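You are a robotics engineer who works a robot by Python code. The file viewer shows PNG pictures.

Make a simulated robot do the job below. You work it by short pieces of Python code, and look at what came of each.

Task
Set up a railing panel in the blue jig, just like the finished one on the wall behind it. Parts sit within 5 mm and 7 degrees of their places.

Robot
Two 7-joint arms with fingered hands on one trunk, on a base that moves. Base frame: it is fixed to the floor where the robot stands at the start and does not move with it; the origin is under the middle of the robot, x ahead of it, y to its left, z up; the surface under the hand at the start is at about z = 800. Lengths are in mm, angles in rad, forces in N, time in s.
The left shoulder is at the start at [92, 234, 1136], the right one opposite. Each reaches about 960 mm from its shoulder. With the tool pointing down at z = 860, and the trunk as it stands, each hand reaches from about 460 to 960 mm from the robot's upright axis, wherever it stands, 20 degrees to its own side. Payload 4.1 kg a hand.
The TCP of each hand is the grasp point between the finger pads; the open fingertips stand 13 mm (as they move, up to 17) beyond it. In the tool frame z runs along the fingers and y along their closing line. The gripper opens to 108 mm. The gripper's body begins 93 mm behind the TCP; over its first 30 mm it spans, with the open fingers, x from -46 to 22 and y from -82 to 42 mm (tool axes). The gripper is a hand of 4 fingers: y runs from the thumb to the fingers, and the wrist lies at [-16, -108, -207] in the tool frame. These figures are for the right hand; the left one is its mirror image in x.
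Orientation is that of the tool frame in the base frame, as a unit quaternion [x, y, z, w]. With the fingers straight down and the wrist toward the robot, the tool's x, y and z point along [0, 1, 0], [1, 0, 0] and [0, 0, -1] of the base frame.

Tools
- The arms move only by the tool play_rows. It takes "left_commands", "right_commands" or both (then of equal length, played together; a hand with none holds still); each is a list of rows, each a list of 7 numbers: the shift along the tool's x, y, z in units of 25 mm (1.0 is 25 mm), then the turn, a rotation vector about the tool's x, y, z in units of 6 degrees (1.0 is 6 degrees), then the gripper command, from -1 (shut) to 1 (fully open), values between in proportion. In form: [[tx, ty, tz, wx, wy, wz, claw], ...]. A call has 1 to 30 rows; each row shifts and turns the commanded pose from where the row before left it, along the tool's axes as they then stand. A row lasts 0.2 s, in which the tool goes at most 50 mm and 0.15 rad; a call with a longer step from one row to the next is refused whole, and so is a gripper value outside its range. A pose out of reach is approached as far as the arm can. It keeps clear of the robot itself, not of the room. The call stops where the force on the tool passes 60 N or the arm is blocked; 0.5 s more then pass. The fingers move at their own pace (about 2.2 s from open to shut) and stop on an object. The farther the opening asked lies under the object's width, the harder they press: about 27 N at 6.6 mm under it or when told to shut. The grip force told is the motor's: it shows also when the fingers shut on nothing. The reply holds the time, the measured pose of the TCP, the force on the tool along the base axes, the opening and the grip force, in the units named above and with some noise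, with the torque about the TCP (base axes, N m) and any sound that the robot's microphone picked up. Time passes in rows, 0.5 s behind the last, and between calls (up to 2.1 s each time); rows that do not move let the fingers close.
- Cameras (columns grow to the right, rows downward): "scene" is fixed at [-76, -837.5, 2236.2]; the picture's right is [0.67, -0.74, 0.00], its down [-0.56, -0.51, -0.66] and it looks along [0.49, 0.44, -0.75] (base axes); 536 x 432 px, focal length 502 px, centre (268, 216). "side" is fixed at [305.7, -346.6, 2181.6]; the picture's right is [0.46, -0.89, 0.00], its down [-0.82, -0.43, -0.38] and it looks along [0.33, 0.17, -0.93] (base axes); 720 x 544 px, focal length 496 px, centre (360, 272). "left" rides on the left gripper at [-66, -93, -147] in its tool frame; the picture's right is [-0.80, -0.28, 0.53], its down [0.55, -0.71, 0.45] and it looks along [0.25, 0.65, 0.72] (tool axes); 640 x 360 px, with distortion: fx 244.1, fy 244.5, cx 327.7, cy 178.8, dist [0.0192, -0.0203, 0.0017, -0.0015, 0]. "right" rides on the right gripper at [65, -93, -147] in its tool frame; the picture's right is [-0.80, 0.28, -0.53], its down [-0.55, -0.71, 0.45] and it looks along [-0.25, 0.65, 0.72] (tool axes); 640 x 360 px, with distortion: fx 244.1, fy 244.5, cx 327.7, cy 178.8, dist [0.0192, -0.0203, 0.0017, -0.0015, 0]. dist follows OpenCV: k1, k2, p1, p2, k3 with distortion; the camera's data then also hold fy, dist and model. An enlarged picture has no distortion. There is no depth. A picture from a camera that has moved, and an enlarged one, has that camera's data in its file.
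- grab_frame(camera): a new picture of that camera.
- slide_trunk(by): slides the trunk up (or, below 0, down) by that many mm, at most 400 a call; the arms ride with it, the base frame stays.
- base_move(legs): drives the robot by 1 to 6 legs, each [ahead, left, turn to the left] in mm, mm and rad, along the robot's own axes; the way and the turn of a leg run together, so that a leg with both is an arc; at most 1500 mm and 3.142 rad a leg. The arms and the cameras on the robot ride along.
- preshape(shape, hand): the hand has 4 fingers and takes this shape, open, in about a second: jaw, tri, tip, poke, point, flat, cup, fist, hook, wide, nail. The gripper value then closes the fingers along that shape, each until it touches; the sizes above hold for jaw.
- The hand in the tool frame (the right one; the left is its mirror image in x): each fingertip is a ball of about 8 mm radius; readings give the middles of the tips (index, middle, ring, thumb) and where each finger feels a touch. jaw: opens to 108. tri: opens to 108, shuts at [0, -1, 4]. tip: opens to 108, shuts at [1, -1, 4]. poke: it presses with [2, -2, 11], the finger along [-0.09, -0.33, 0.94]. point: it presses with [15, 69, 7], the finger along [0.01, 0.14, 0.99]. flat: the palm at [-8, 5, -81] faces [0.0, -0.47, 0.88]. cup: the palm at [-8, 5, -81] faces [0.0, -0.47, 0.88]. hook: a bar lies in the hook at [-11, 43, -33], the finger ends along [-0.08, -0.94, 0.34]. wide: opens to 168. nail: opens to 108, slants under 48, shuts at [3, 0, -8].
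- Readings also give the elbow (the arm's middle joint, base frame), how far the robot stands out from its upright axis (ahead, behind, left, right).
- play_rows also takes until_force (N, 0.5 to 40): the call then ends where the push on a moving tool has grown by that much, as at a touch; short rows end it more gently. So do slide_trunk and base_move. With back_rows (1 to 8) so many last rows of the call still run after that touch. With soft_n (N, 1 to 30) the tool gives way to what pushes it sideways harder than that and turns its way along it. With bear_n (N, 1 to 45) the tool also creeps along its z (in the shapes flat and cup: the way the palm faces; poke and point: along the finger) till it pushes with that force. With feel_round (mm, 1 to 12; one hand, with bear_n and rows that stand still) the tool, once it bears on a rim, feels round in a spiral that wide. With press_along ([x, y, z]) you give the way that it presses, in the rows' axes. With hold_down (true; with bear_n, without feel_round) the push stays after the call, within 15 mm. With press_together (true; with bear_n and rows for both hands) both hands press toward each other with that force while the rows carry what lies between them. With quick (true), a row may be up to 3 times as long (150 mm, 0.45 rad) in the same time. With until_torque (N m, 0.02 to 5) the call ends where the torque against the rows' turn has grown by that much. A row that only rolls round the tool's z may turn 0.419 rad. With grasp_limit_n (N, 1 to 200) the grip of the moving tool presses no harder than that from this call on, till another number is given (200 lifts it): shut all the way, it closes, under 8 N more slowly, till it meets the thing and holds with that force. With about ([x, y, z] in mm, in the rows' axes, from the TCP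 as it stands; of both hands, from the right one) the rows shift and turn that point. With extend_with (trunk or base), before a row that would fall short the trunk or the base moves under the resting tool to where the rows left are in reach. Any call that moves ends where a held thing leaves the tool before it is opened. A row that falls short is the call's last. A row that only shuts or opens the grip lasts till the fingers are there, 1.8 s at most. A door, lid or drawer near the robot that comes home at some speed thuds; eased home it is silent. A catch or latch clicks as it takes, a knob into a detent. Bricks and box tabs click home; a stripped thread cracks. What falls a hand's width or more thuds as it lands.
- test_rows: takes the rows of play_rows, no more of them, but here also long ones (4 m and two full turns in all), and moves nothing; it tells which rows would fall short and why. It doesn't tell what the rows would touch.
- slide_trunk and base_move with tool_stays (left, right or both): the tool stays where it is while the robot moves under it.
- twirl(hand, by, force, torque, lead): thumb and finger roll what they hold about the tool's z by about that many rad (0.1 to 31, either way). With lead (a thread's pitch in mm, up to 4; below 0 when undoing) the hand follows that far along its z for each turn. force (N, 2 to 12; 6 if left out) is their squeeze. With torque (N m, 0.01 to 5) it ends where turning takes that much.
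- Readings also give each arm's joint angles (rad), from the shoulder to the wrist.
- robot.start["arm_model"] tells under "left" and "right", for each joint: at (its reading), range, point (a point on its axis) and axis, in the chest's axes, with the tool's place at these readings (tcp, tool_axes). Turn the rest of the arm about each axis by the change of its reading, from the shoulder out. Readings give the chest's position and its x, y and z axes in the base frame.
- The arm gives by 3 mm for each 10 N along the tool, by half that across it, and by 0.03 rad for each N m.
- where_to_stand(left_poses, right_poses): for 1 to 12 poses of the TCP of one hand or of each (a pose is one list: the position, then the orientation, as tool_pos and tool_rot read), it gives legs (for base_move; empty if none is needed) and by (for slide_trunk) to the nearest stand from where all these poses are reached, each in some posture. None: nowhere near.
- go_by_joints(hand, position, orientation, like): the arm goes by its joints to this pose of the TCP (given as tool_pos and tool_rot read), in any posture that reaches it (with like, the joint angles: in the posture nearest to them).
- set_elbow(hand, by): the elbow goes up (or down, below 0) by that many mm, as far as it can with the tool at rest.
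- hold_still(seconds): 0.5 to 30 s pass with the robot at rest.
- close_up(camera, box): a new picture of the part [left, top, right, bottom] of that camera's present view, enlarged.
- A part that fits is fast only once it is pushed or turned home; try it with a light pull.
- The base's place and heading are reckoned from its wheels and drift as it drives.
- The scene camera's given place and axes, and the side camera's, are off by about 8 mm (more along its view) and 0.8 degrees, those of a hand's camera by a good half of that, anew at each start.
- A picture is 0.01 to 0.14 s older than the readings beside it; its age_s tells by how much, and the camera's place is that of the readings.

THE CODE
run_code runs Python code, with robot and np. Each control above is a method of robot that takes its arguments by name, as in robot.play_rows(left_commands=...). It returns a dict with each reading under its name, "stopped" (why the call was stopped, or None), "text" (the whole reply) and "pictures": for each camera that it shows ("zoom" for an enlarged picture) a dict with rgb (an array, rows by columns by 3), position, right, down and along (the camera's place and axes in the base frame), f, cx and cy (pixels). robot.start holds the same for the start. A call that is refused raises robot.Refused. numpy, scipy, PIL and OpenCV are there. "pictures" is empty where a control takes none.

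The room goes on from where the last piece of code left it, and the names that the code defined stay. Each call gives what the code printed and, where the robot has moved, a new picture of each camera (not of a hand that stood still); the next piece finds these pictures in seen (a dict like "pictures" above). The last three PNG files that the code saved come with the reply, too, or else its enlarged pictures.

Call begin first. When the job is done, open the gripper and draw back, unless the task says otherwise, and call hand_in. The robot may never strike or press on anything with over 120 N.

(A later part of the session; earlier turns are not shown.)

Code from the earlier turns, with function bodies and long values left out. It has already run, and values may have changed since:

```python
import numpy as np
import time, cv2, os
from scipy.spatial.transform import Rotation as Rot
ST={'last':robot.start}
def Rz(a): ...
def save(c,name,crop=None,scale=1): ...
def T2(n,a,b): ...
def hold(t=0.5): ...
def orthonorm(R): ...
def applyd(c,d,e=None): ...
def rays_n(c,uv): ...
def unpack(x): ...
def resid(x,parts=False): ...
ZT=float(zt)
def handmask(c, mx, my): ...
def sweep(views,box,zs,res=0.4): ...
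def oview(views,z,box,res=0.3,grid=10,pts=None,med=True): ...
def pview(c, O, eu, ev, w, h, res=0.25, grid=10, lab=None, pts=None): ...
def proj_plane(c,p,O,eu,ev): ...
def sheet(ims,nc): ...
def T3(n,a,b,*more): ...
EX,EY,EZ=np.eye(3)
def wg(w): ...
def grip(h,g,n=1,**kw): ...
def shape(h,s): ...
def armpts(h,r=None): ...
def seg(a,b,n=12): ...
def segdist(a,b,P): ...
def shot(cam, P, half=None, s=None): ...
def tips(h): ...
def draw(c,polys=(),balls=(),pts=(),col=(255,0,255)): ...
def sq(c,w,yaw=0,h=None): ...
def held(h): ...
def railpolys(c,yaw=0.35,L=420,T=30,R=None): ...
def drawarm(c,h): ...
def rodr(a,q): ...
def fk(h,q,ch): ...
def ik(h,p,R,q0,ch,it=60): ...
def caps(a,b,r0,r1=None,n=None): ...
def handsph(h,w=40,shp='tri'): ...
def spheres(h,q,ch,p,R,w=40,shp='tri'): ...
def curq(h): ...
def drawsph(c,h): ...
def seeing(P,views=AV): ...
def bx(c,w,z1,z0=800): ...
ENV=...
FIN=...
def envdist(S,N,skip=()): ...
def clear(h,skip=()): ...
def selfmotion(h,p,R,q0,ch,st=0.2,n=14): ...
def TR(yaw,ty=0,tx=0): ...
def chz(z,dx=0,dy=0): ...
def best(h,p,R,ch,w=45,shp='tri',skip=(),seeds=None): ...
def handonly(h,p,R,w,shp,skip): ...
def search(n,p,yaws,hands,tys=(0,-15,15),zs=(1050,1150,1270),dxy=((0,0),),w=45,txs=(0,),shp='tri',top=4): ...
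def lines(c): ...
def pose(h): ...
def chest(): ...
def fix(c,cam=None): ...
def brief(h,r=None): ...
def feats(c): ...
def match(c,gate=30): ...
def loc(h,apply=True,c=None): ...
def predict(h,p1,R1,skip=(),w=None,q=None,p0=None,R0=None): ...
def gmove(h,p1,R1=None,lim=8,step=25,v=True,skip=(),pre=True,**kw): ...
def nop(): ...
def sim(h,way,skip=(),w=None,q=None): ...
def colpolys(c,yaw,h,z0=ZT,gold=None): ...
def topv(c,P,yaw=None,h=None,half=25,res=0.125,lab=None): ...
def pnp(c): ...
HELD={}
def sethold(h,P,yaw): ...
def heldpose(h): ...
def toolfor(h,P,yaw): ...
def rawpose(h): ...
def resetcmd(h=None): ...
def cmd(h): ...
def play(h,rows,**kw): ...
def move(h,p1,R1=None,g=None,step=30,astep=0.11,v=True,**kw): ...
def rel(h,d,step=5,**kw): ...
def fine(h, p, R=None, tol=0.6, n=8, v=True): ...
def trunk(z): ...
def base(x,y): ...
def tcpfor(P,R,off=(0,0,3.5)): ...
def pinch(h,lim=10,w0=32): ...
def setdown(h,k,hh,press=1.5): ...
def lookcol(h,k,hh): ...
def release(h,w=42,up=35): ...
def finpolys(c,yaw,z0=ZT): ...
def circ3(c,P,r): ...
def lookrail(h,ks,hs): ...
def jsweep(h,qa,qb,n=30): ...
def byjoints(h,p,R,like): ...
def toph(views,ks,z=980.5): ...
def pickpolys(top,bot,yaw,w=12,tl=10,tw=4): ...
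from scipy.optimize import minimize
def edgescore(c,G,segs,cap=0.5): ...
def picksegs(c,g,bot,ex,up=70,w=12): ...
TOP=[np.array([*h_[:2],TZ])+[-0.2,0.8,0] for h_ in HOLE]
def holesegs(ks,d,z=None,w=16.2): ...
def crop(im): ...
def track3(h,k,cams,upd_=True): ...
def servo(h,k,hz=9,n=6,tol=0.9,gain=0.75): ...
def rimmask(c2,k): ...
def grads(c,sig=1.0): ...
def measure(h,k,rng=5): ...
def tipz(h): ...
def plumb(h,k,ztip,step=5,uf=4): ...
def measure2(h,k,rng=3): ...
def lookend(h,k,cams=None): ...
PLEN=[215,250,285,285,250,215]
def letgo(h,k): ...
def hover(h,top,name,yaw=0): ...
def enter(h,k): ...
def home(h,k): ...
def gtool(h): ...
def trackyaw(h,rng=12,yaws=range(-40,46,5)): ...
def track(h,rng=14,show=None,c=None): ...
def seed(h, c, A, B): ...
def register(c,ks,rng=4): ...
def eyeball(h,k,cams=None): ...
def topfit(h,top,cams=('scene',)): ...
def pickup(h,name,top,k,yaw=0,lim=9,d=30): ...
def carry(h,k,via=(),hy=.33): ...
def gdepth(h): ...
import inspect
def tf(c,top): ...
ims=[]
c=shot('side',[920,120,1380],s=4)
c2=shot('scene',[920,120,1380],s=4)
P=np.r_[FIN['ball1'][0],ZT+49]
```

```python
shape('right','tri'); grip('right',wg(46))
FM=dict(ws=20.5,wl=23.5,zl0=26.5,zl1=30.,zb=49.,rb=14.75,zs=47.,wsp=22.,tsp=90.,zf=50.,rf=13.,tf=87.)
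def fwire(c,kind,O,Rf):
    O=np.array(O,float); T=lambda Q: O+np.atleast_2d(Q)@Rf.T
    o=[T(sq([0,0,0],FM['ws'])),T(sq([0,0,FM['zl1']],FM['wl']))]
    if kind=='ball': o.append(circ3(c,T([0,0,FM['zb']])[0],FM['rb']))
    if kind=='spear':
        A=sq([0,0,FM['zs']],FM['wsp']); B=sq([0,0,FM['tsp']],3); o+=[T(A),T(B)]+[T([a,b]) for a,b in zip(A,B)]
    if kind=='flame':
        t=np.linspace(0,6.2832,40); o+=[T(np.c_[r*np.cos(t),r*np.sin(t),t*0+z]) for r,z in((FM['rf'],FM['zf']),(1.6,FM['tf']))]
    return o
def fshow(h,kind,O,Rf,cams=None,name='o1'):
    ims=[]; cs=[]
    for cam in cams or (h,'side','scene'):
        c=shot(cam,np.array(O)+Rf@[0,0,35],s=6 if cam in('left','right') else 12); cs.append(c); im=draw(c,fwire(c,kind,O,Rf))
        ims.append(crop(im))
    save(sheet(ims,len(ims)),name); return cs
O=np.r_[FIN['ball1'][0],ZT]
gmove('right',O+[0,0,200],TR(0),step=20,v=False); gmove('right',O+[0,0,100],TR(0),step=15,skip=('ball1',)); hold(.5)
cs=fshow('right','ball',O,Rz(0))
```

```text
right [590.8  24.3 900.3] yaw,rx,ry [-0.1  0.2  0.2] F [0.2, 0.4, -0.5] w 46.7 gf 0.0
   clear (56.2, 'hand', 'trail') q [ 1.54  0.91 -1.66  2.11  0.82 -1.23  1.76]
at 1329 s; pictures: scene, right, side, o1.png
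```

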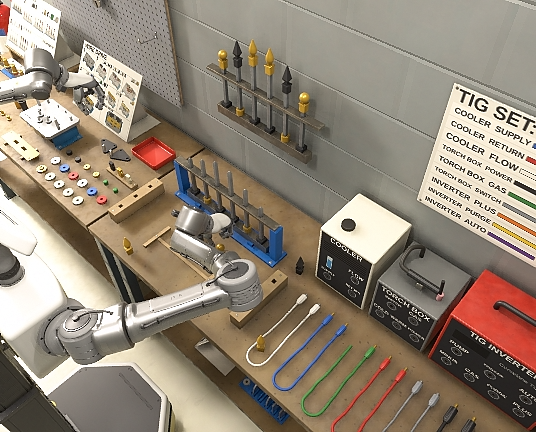

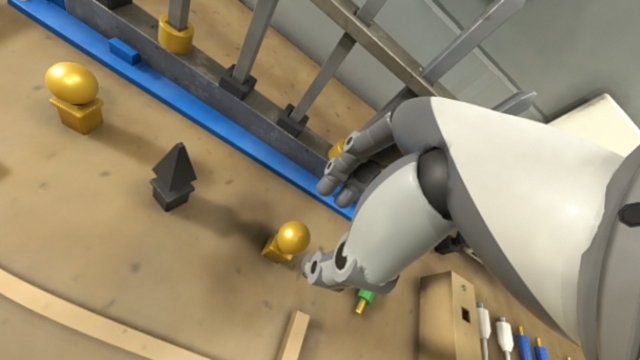

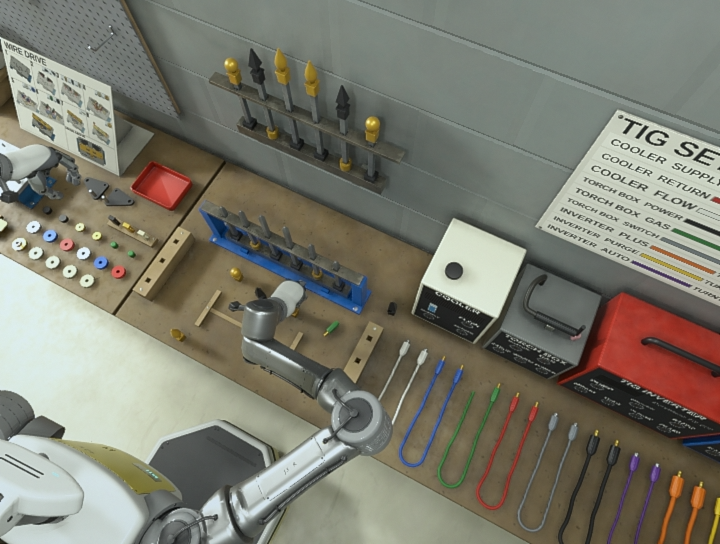

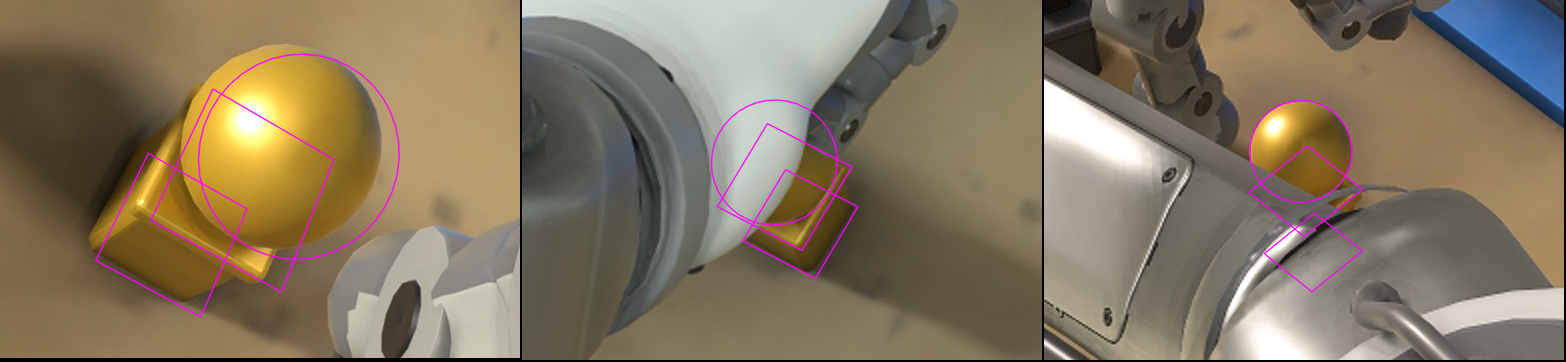

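```python
def fsegs(c,kind,O,Rf):
    O=np.array(O,float); T=lambda q: O+Rf@np.array(q,float); dv=Rf.T@(c['position']-O); sx,sy=np.sign(dv[0]),np.sign(dv[1]); S=[]
    w=FM['ws']/2; e=w-1.8
    S+=[(T([sx*w,-e,0]),T([sx*w,e,0]),12,1.),(T([-e,sy*w,0]),T([e,sy*w,0]),12,1.)]
    l=FM['wl']/2; e=l-1.5; z=FM['zl0']
    S+=[(T([sx*l,-e,z]),T([sx*l,e,z]),12,.7),(T([-e,sy*l,z]),T([e,sy*l,z]),12,.7)]
    if kind=='ball':
        C=circ3(c,T([0,0,FM['zb']]),FM['rb'])[::3]; C=circ3(c,T([0,0,FM['zb']]),FM['rb']); S+=[(C[i],C[i+1],2,3./39) for i in range(39)]
    if kind=='spear':
        s=FM['wsp']/2; t=1.5
        for a,b in((1,1),(1,-1),(-1,1),(-1,-1)):
            if not(a==-sx and b==-sy): S.append((T([a*s,b*s,FM['zs']]),T([a*t,b*t,FM['tsp']]),12,.7))
        S+=[(T([sx*s,-s,FM['zs']]),T([sx*s,s,FM['zs']]),10,.5),(T([-s,sy*s,FM['zs']]),T([s,sy*s,FM['zs']]),10,.5)]
    if kind=='flame':
        C=flamesil(c,O,Rf); S+=[(C[i],C[(i+1)%len(C)],2,3./len(C)) for i in range(len(C))]
    return S
def ffit(c,kind,O,Rf,rng=5,yr=6,tilt=False,piv=0,dz=False,v=True):
    O=np.array(O,float); Pv=O+Rf@[0,0,piv]
    def mk(x):
        R=Rz(x[2])@Rf
        if len(x)>3: R=Rot.from_rotvec(np.radians([x[3],x[4],0])).as_matrix()@R
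        return Pv+[x[0],x[1],x[5] if len(x)>5 else 0]-R@[0,0,piv],R
    G=grads(c,3.); b=max((edgescore(c,G,fsegs(c,kind,*mk((i,j,0))),.3),i,j) for i in np.arange(-rng,rng+.1,1.) for j in np.arange(-rng,rng+.1,1.))
    b2=max((edgescore(c,G,fsegs(c,kind,*mk((b[1],b[2],a))),.3),a) for a in np.arange(-yr,yr+.1,2.))
    x=np.array([b[1],b[2],b2[1]]+([0,0] if tilt else [])+([0] if dz else []),float)
    for sig in(2.5,1.2):
        G=grads(c,sig); f=lambda x:-edgescore(c,G,fsegs(c,kind,*mk(x)),1.)
        o=minimize(f,x,method='Nelder-Mead',options=dict(initial_simplex=np.vstack([x,x+np.diag([.7,.7,3,2,2,1][:len(x)])]),xatol=.03,fatol=1e-4)); x=o.x
    O2,R2=mk(x); yw=np.degrees(np.arctan2(R2[1,0],R2[0,0]))
    if v: print('  fit',O2.round(1),'yaw %.1f'%yw,'lean',np.degrees(R2[:2,2]).round(1),'score %.2f'%-o.fun)
    return O2,R2
def fdraw(c,kind,O,Rf): return crop(draw(c,[np.array(s[:2]) for s in fsegs(c,kind,O,Rf)]))
O2,R2=ffit(cs[0],'ball',O,Rz(0)); save(sheet([fdraw(cs[0],'ball',O2,R2),crop(draw(cs[0],fwire(cs[0],'ball',O2,R2)))],2),'o1')
```

```text
fit [591.8  28.  800.6] yaw 7.0 lean [0. 0.] score 2.03
at 1329 s; pictures: o1.png
```

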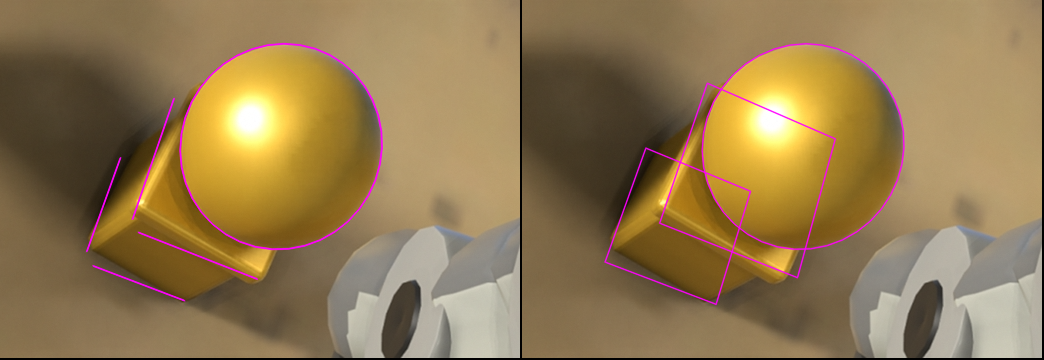

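```python
cA=cs[0]
gmove('right',O+[0,3,100],TR(-25),step=15,skip=('ball1',)); hold(.5)
cB=shot('right',O+[0,3,30],s=6)
ims=[]
for c in (cA,cB):
    for z in (0,26,30): ims.append(pview(c,[591.8,28,ZT+z],-EY,EX,44,44,0.1,5,'z%d'%z))
save(sheet(ims,3),'o1'); print(cA['position']-O,cB['position']-O)
```

```text
right [591.5  27.8 901. ] yaw,rx,ry [-25.2  -0.1   0.2] F [1.4, 0.1, 0.8] w 46.7 gf 0.1
   clear (59.5, 'hand', 'trail') q [ 1.57  0.78 -1.63  2.05  0.97 -1.54  2.13]
[-96.102  61.532 243.358] [-58.818 100.963 242.172]
at 1332 s; pictures: scene, right, side, o1.png
```

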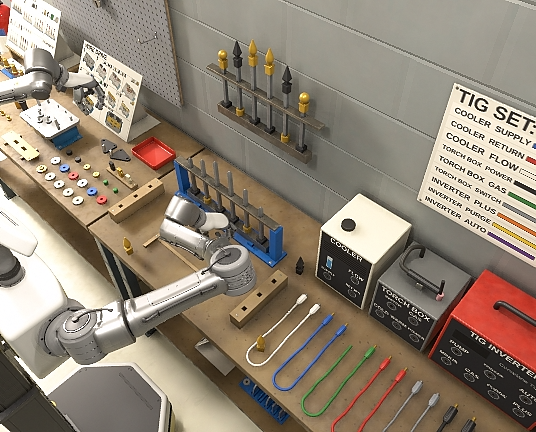

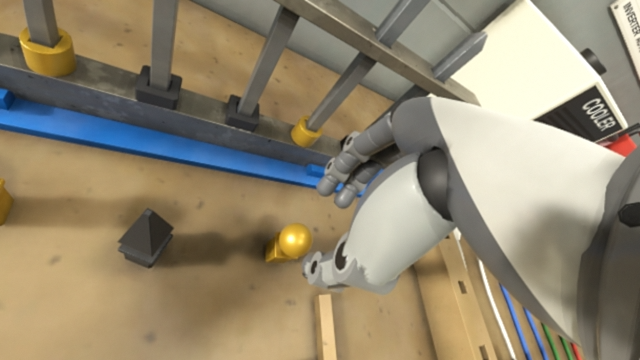

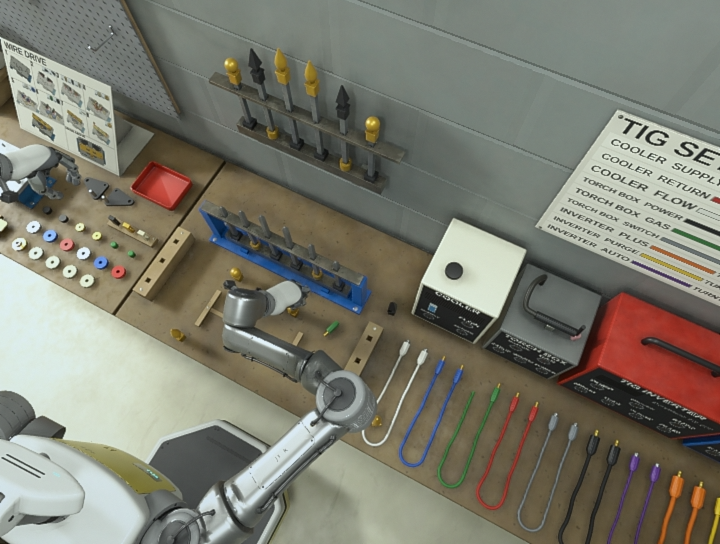

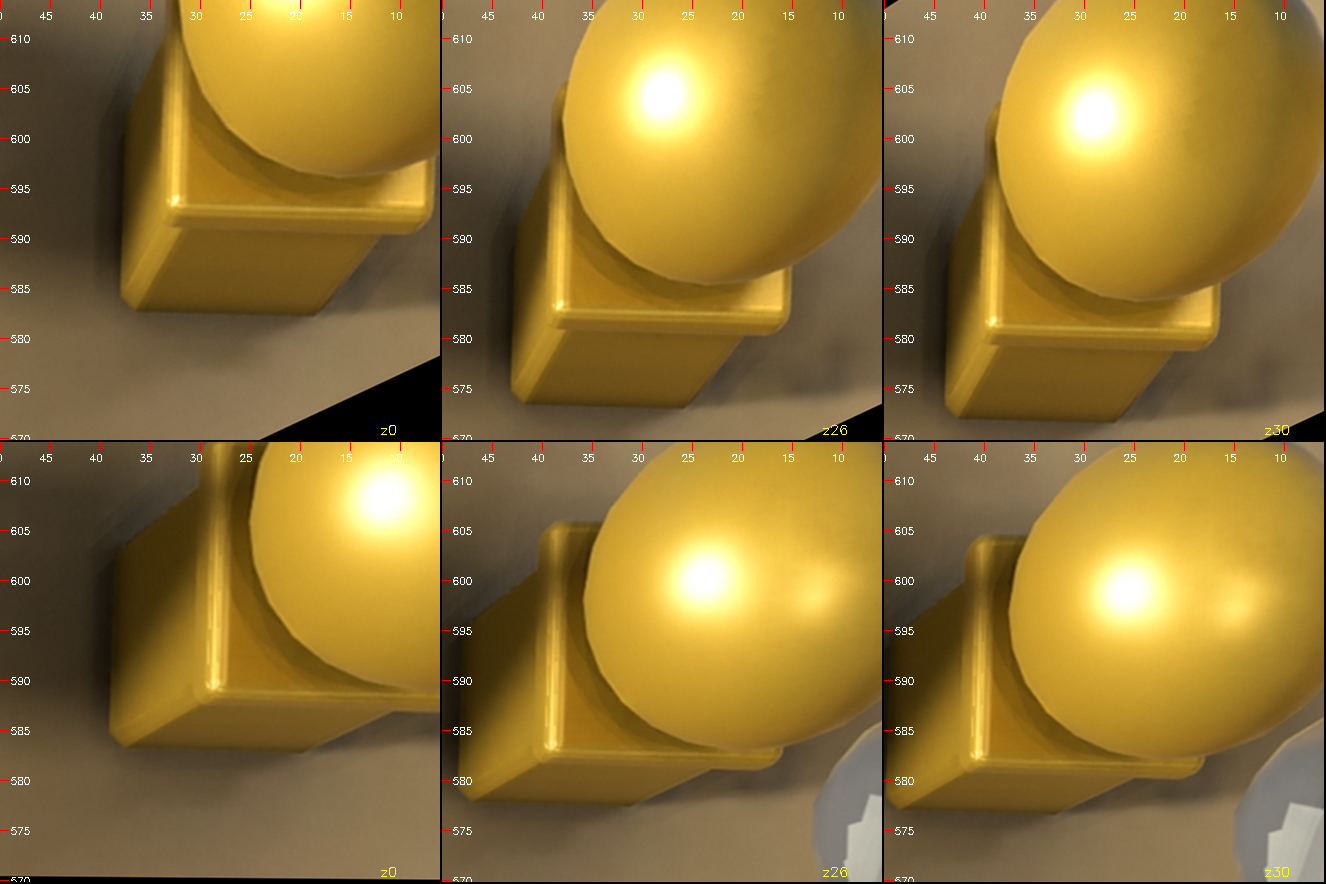

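```python
FM.update(ws=20.6,wl=24.,zl0=26.,zl1=28.5,zb=47.,rb=15.)
ims=[]
for c in (cA,cB):
    O2,R2=ffit(c,'ball',[592.9,27.4,ZT],Rz(-1.6),rng=2,yr=4); ims.append(fdraw(c,'ball',O2,R2))
save(sheet(ims,2),'o1')
```

```text
fit [592.7  27.4 800.6] yaw -1.8 lean [0. 0.] score 2.36
  fit [593.3  28.5 800.6] yaw -1.9 lean [0. 0.] score 1.89
at 1332 s; pictures: o1.png
```

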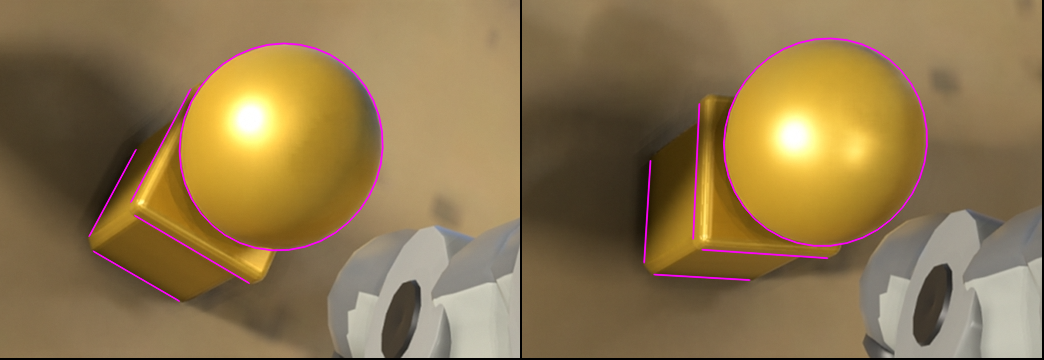

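```python
O=np.array([592.8,27.6,ZT]); yw=-1.8
G=O+[0,0,FM['zb']+2]; R=TR(yw)
gmove('right',G+[0,0,45],R,step=12,skip=('ball1',),v=False); fine('right',G+[0,0,45],R,tol=1,n=3,v=False)
r=move('right',G,R,step=5,until_force=3,v=False); assert not r['stopped']; fine('right',G,R,tol=.7,n=6)
pinch('right',10,36)
cs=fshow('right','ball',O,Rz(yw))
```

```text
right [592.9  27.5 848.9] yaw,rx,ry [-1.5  0.1  0.2] F [-0.7, 0.6, 0.7] w 46.7 gf 0.1
right [593.3  27.8 850.6] yaw,rx,ry [-2.  -0.1  0.1] F [-1.1, -0.6, 0.3] w 23.3 gf 9.6
  touch [[7.7, 14.1, 3.4], [-7.6, 15.1, 4.0], None, [-1.5, -13.8, 3.2]] F [-0.19, -0.19, 0.33]
at 1340 s; pictures: scene, right, side, o1.png
```

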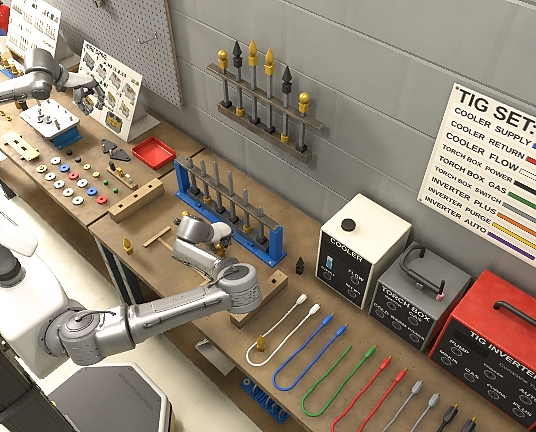

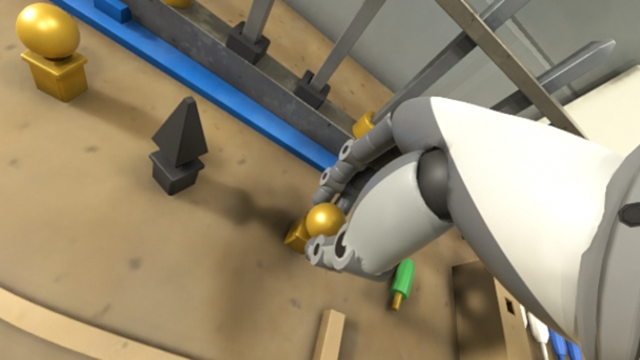

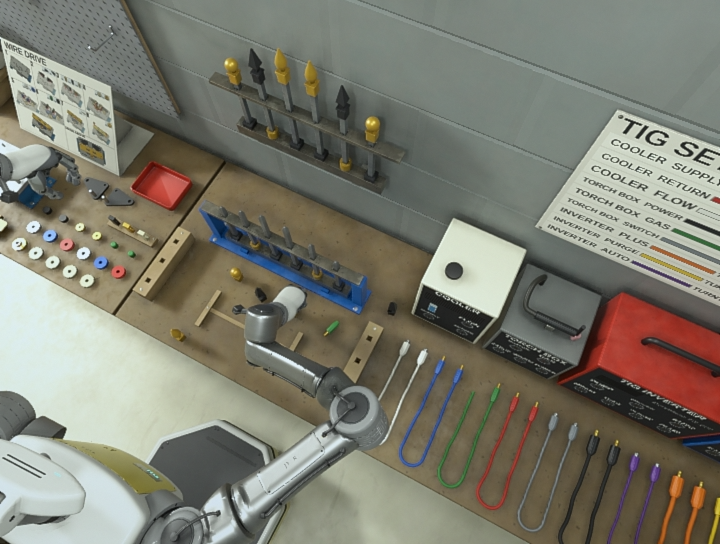

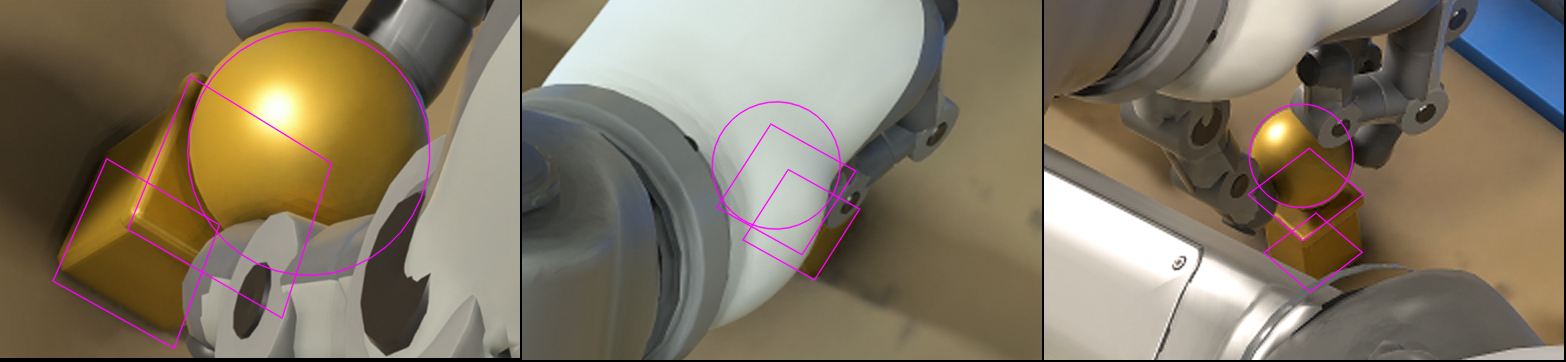

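```python
def setheld3(h,O,Rf):
    p,R=pose(h); HELD[h]=(R.T@(np.array(O,float)-p),R.T@Rf)
def inhand(h,kind,piv,rng=2,yr=4,name='o2',dz=False):
    O,Rf=heldpose(h); c=shot(h,O+Rf@[0,0,30],s=6); O2,R2=ffit(c,kind,O,Rf,rng=rng,yr=yr,tilt=True,piv=piv,dz=dz); setheld3(h,O2,R2)
    print('  in tool',HELD[h][0].round(1)); return c,O2,R2
PT=[np.array([TOP[k][0],TOP[k][1],810.3+PLEN[k]]) for k in range(6)]
setheld3('right',O+[0.8,0,0],Rz(yw)); del ENV['ball1']
rel('right',[0,0,30],step=4,v=False); r=hold(.5); print(r['right_touch'],r['right_mean force'])
c,O2,R2=inhand('right','ball',47); im0=fdraw(c,'ball',O2,R2)
p,R=cmd('right'); gmove('right',[p[0],p[1],1105],R,step=15,v=False)
pt,Rt=toolfor('right',PT[5]+[0,0,25],.33); gmove('right',[650,-56,1105],Rt,step=15,v=False); gmove('right',pt,Rt,step=10); r=hold(1); print(r['right_touch'],r['right_mean force'])
c,O2,R2=inhand('right','ball',47); im1=fdraw(c,'ball',O2,R2)
save(sheet([im0,im1],2),'o1')
```

```text
[[6.7, 13.8, 3.5], [-7.2, 13.8, 3.5], None, [-0.3, -13.6, 2.4]] [0.03, -0.24, -1.02]
  fit [595.1  27.4 829.1] yaw -3.4 lean [-1.2 -1.8] score 2.08
  in tool [ 0.9  2.3 49.9]
right [ 712.9  -55.6 1100.5] yaw,rx,ry [ 1.9 -1.8  1.1] F [-0.1, 0.6, -2.2] w 24.5 gf 10.1
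   clear (56.0, 'hand', 'p4') q [ 1.79  0.98 -1.5   1.64  1.36 -1.2   1.09]
[[7.1, 14.7, 3.8], [-6.8, 15.3, 2.5], None, [-0.9, -14.3, 2.5]] [-0.09, -0.1, -0.68]
  fit [ 714.   -56.6 1050.7] yaw 0.4 lean [-0.5  1.6] score 2.14
  in tool [ 0.6  2.3 49.9]
at 1354 s; pictures: scene, right, side, o1.png
```

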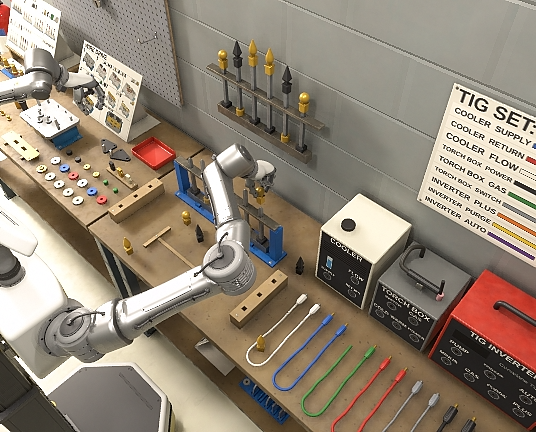

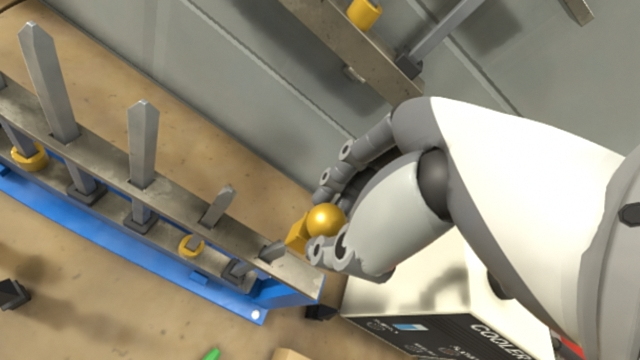

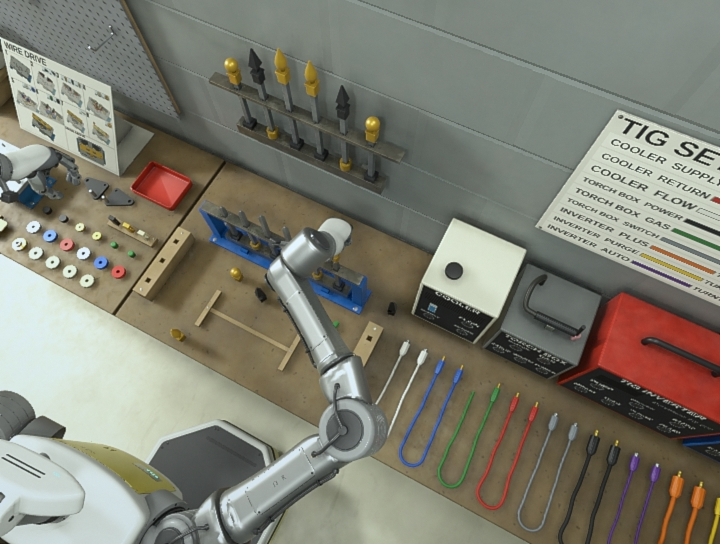

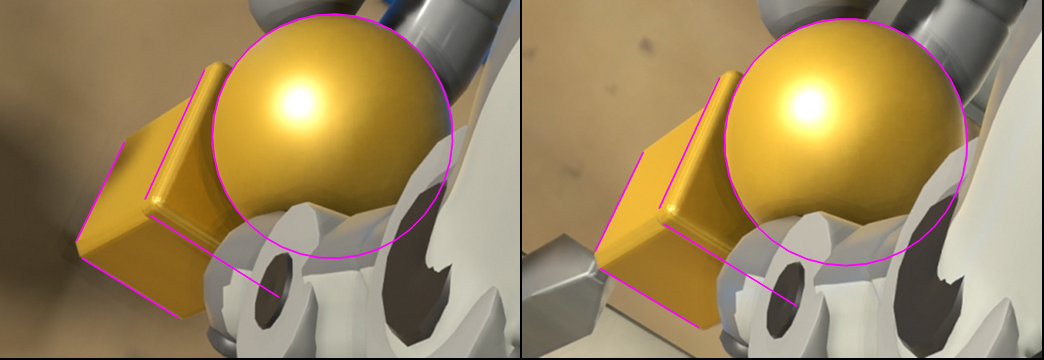

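```python
def topsegs(c,top,yaw=.33):
    R=Rz(yaw); T=lambda q: top+R@np.array(q,float); dv=R.T@(c['position']-top); sx,sy=np.sign(dv[0]),np.sign(dv[1]); S=[]
    for a,b in((sx,sy),(sx,-sy),(-sx,sy)):
        S+=[(T([6*a,6*b,-10]),T([6*a,6*b,-40]),14,1.),(T([6*a,6*b,-10]),T([1.7*a,1.7*b,0]),8,.7)]
    return S
def pickfit(h,k,c=None):
    c=c or shot(h,PT[k]-[0,0,12],s=6); G=grads(c,2.)
    b=max((edgescore(c,G,topsegs(c,PT[k]+[i,j,0]),.3),i,j) for i in np.arange(-4,4.1,.5) for j in np.arange(-4,4.1,.5))
    G=grads(c,1.); o=minimize(lambda x:-edgescore(c,G,topsegs(c,PT[k]+[x[0],x[1],0],x[2]),.5),[b[1],b[2],.33],method='Nelder-Mead',options=dict(initial_simplex=np.array([b[1],b[2],.33])+np.vstack([np.zeros(3),np.diag([.5,.5,2])]),xatol=.03,fatol=1e-4))
    P=PT[k]+[o.x[0],o.x[1],0]; print('  picket',k,P.round(1),'off',o.x[:2].round(1),'yaw %.1f'%o.x[2],'score %.2f'%-o.fun)
    return P,o.x[2],crop(draw(c,[np.array(s[:2]) for s in topsegs(c,P,o.x[2])]))
P5,y5,im=pickfit('right',5); save(im,'o1')
```

```text
picket 5 [ 714.7  -56.1 1025.3] off [-0.4 -0.1] yaw -0.4 score 3.31
at 1354 s; pictures: o1.png
```

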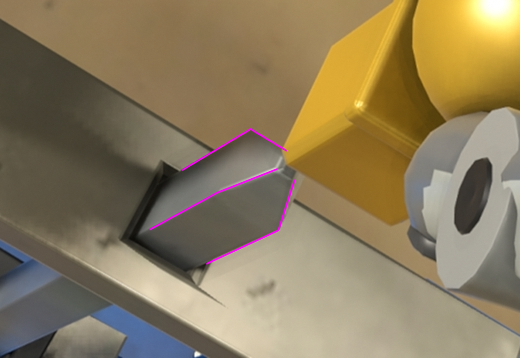

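```python
def seat(h,k,P,yw,depth=31):
    pt,Rt=toolfor(h,P+[0,0,4],yw); move(h,pt,Rt,step=4,v=False); fine(h,pt,Rt,tol=.7,n=4,v=False); r=hold(.5); f0=np.array(r[h+'_mean force'])
    print('  above',(heldpose(h)[0]-P).round(1))
    r=move(h,toolfor(h,P-[0,0,depth],yw)[0],Rt,step=1.3,until_force=3,v=False); r2=hold(.5)
    d=heldpose(h)[0]-P; print('  base - top',d.round(1),'dF',(np.array(r2[h+'_mean force'])-f0).round(2),r2[h+'_touch']); return d
d=seat('right',5,P5,0)
O,Rf=heldpose('right'); cs=fshow('right','ball',O,Rf)
```

```text
above [0.2 0.5 4.9]
right [ 712.7  -56.8 1049.9] yaw,rx,ry [ 1.4 -0.1  1.6] F [-0.1, 0.0, 0.4] w 24.1 gf 10.0 STOP stopped in row 26 (right hand): the force on the tool changed by as much as was asked; the commanded pose now 
  base - top [ -1.2  -0.3 -25.3] dF [0.31 0.06 1.11] [[7.6, 13.0, 4.2], [-6.9, 13.9, 4.0], None, [-1.2, -14.8, 3.4]]
at 1364 s; pictures: scene, right, side, o1.png
```

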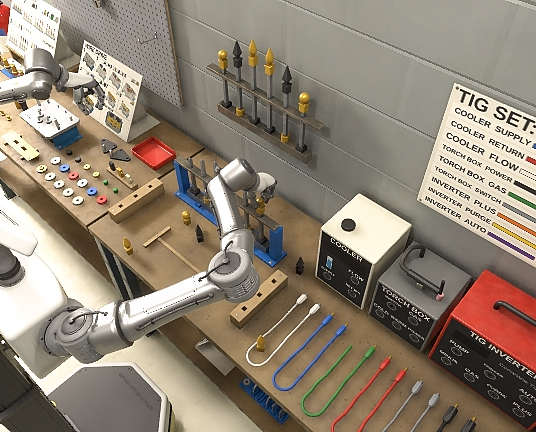

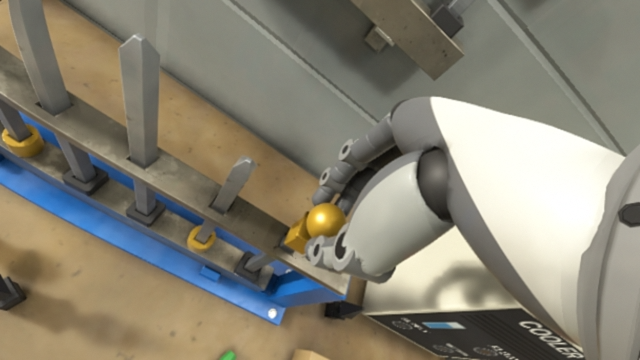

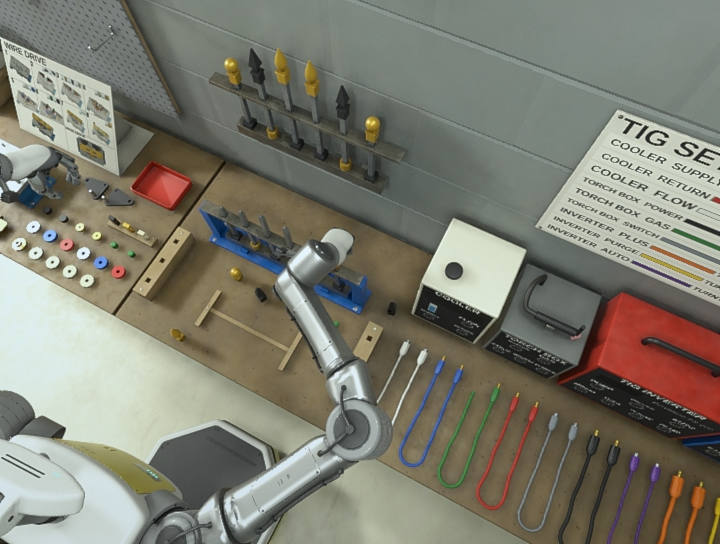

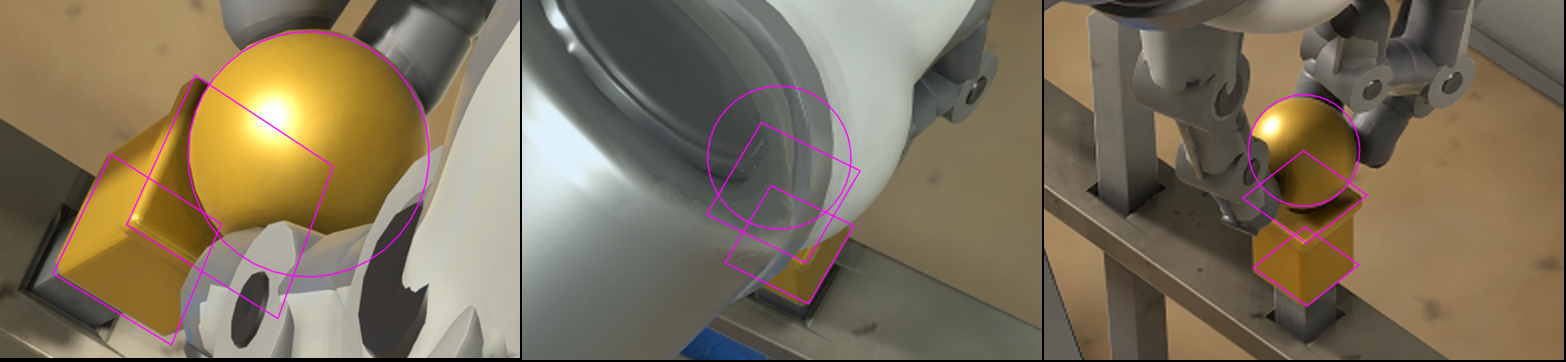

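```python
release('right',46,55); ENV['p5']=bx(PT[5],31,1062)
O=PT[5]-[0,0,26]; c=shot('right',O+[0,0,30],s=6); O2,R2=ffit(c,'ball',O,Rz(.33),rng=2,yr=4,tilt=True,piv=20); save(fdraw(c,'ball',O2,R2),'o1')
O=np.r_[FIN['spear2'][0],ZT]
for yw in (9,-81,99):
  for ty in (0,10,-10):
    R=TR(yw,ty)
    print(yw,ty,sim('right',[([715,-150,1130],TR(0)),(O+[-20,10,300],R),(O+[0,0,130],R),(O+[0,0,20],R)],skip=('spear2','table'),w=40))
```

```text
fit [714.  -57.3 999.3] yaw 0.7 lean [ 0.  -0.8] score 2.73
9 0 ([((35.5, 'hand', 'p5'), True), ((66.3, 'hand', 'cooler'), True), ((9.8, 'hand', 'cooler'), True), ((9.8, 'hand', 'cooler'), True)], array([ 1.257,  1.083, -1.567,  1.513,  1.067, -0.635,  0.872]))
9 10 ([((35.5, 'hand', 'p5'), True), ((66.2, 'hand', 'cooler'), True), ((-5.7, 'hand', 'cooler'), True), ((-5.7, 'hand', 'cooler'), True)], array([ 1.233,  1.097, -1.514,  1.457,  1.345, -0.542,  0.686]))
9 -10 ([((35.5, 'hand', 'p5'), True), ((66.9, 'hand', 'cooler'), True), ((26.2, 'hand', 'cooler'), True), ((13.2, 'hand', 'rackR'), True)], array([ 1.285,  1.054, -1.622,  1.549,  0.872, -0.755,  0.981]))
-81 0 ([((35.5, 'hand', 'p5'), True), ((55.8, 'hand', 'cooler'), True), ((12.1, 'hand', 'cooler'), True), ((-20.5, 'wrist', 'trail'), True)], array([ 1.441,  0.727, -1.742,  1.213,  1.235, -1.505,  2.281]))
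-81 10 ([((35.5, 'hand', 'p5'), True), ((56.7, 'hand', 'cooler'), True), ((14.4, 'hand', 'cooler'), True), ((-9.6, 'hand', 'trail'), True)], array([ 1.408,  0.823, -1.725,  1.4  ,  1.081, -1.439,  2.489]))
-81 -10 ([((35.5, 'hand', 'p5'), True), ((55.2, 'hand', 'cooler'), True), ((0.6, 'wrist', 'p5'), True), ((-32.7, 'wrist', 'p5'), True)], array([ 1.45 ,  0.593, -1.762,  0.945,  1.353, -1.584,  2.04 ]))
99 0 ([((35.5, 'hand', 'p5'), True), ((60.1, 'hand', 'cooler'), False), ((-16.7, 'hand', 'cooler'), False), ((-55.0, 'wrist', 'cooler'), False)], array([ 1.302,  0.54 , -0.616,  0.274,  1.57 , -1.695, -1.781]))
99 10 ([((35.5, 'hand', 'p5'), True), ((60.4, 'hand', 'cooler'), False), ((-17.2, 'hand', 'cooler'), False), ((-81.7, 'wrist', 'cooler'), False)], array([ 1.232,  0.602, -0.627,  0.513,  1.581, -1.817, -1.539]))
99 -10 ([((35.5, 'hand', 'p5'), True), ((59.9, 'hand', 'cooler'), True), ((-5.3, 'hand', 'cooler'), True), ((-20.1, 'wrist', 'cooler'), True)], array([ 1.264,  0.707, -1.045,  0.543,  2.054, -1.442, -1.793]))
at 1369 s; pictures: scene, right, side, o1.png
```

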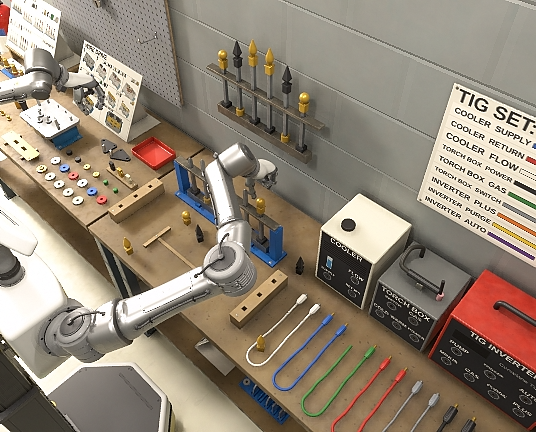

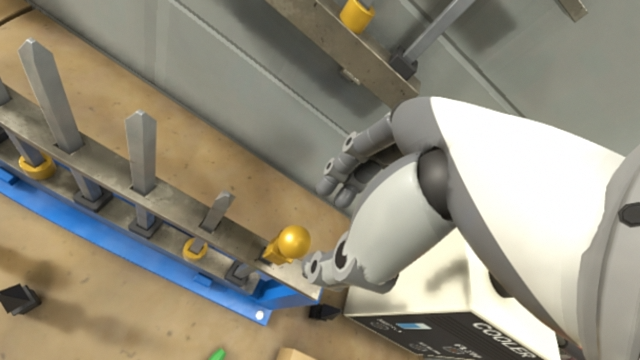

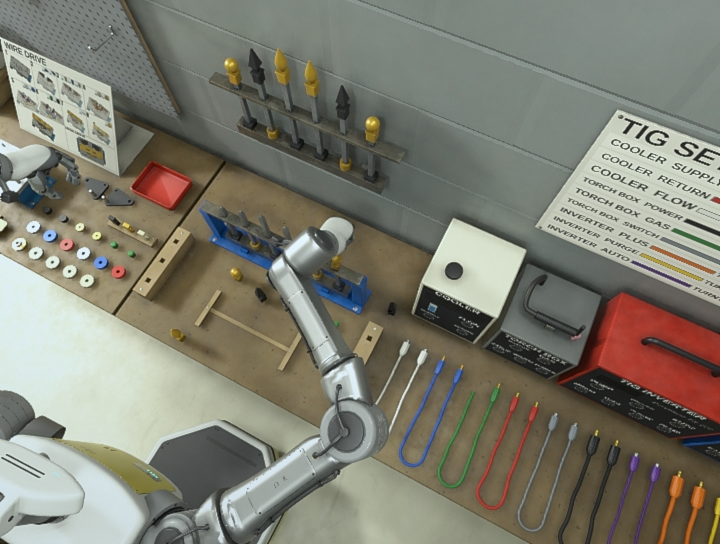

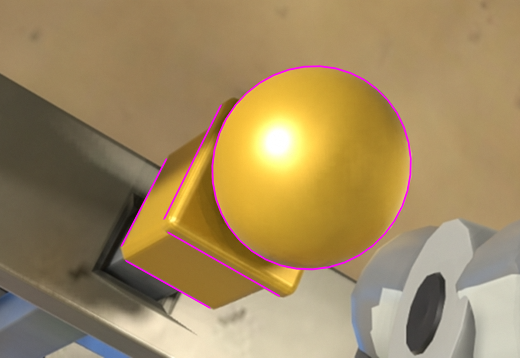

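```python
O=np.r_[FIN['spear1'][0],ZT]+[.7,2,0]; yw=-23
print(sim('right',[([640,-40,1125],TR(0)),(O+[0,0,300],TR(yw)),(O+[0,0,125],TR(yw)),(O+[0,0,18],TR(yw))],skip=('spear1','table'),w=40))
gmove('right',[640,-40,1125],TR(0),step=15,v=False); grip('right',wg(40)); gmove('right',O+[0,0,300],TR(yw),step=20,v=False)
gmove('right',O+[0,0,125],TR(yw),step=15,skip=('spear1',)); hold(.5)
cs=fshow('right','spear',O,Rz(yw))
```

```text
([((33.7, 'hand', 'p5'), True), ((59.5, 'hand', 'p5'), True), ((59.0, 'hand', 'trail'), True), ((45.5, 'hand', 'jig'), True)], array([ 1.587,  0.458, -1.795,  1.812,  0.941, -1.425,  2.263]))
right [589.9 134.9 925.5] yaw,rx,ry [-23.   -0.    0.2] F [0.7, 0.1, 0.1] w 40.2 gf 0.0
   clear (59.2, 'hand', 'trail') q [ 1.74  0.55 -1.69  1.9   1.12 -1.49  2.19]
at 1381 s; pictures: scene, right, side, o1.png
```

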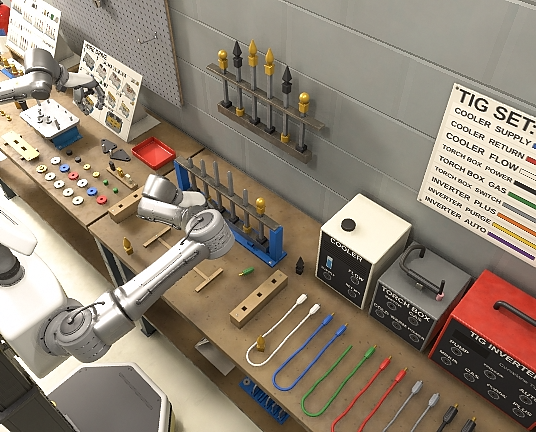

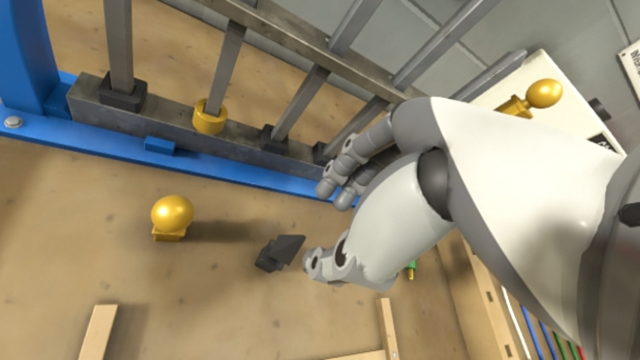

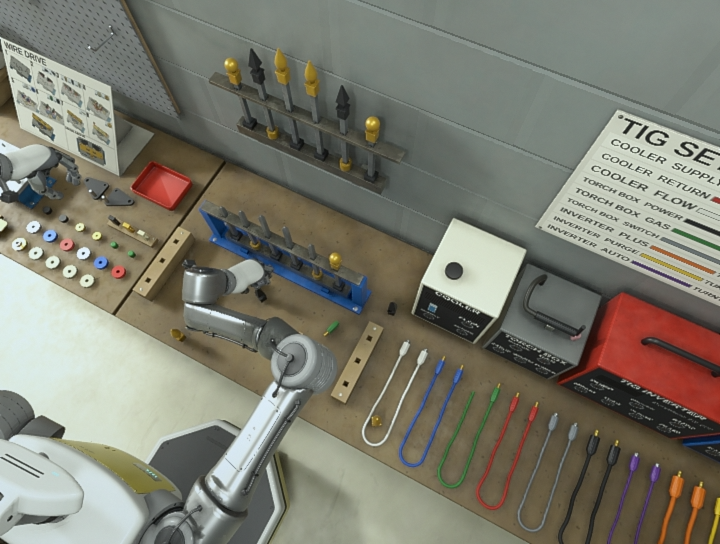

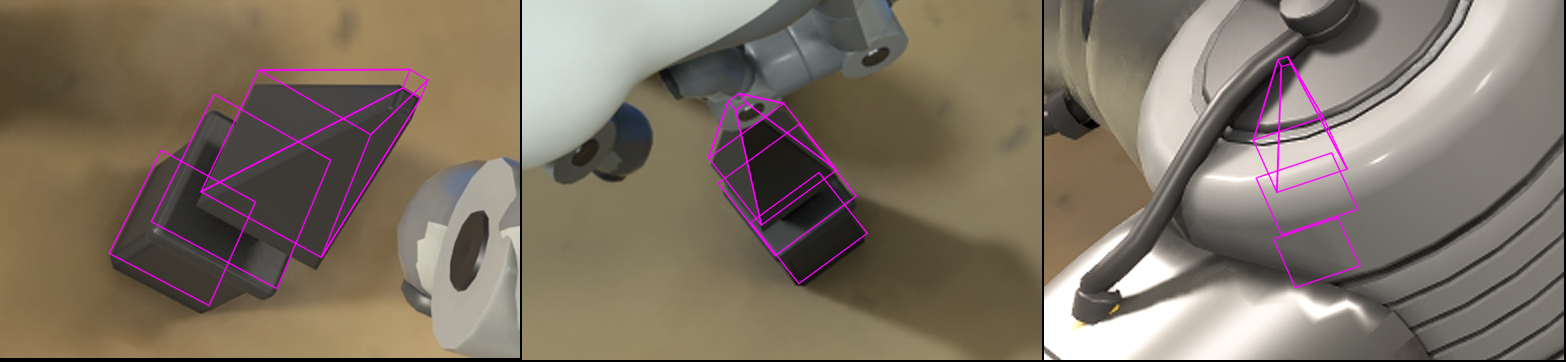

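```python
c=cs[0]
O2,R2=ffit(c,'spear',O,Rz(yw),rng=4,yr=4)
G=grads(c,1.5)
def f(x):
    FM.update(zs=x[3],wsp=x[4],tsp=x[5]); return -edgescore(c,G,fsegs(c,'spear',O2+[x[0],x[1],0],Rz(x[2])@R2),1.)
x0=np.array([0,0,0,47,22,90.]); o=minimize(f,x0,method='Nelder-Mead',options=dict(initial_simplex=np.vstack([x0,x0+np.diag([.5,.5,1,-1.5,.7,-2])]),xatol=.03,fatol=1e-4)); f(o.x); print(o.x.round(1),o.fun)
O2,R2=ffit(c,'spear',O2,R2,rng=1,yr=2)
save(sheet([fdraw(c,'spear',O2,R2),crop(draw(c,fwire(c,'spear',O2,R2)))],2),'o1')
```

```text
fit [588.2 136.1 800.6] yaw -23.2 lean [0. 0.] score 2.09
[ 0.1 -0.1  0.2 46.1 21.8 89.2] -2.163410263243865
  fit [588.3 135.9 800.6] yaw -22.9 lean [0. 0.] score 2.36
at 1381 s; pictures: o1.png
```

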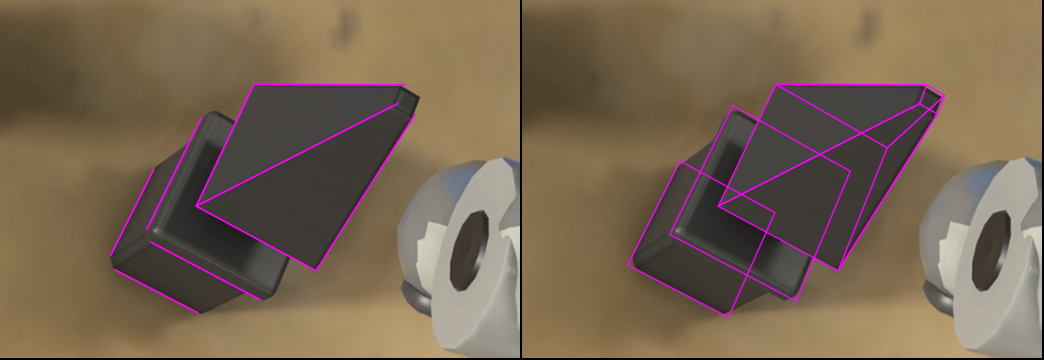

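```python
O=O2.copy(); yw=-23.0
G=O+[0,0,19.5]; R=TR(yw)
fine('right',O+[0,0,112],R,tol=1,n=3,v=False)
r=move('right',G,R,step=5,until_force=2.5,v=False); assert not r['stopped']; fine('right',G,R,tol=.7,n=6)
pinch('right',8,30); print(ST['last']['right_fingertips'])
cs=fshow('right','spear',O,Rz(yw))
```

```text
right [587.9 135.5 820.4] yaw,rx,ry [-23.   -0.    0.2] F [-0.8, -0.6, 0.7] w 40.2 gf 0.0
right [587.9 135.3 820.5] yaw,rx,ry [-23.   0.   0.] F [0.9, 0.2, 0.4] w 16.0 gf 7.7
  touch [[9.2, 9.9, 4.0], [-9.0, 9.0, 3.9], None, [-0.8, -12.3, 3.3]] F [-0.26, 0.12, 0.16]
[[9.4, 15.8, 4.7], [-8.2, 14.0, 5.6], [-27.4, -5.0, -71.5], [-1.7, -18.0, 2.7]]
at 1390 s; pictures: scene, right, side, o1.png
```

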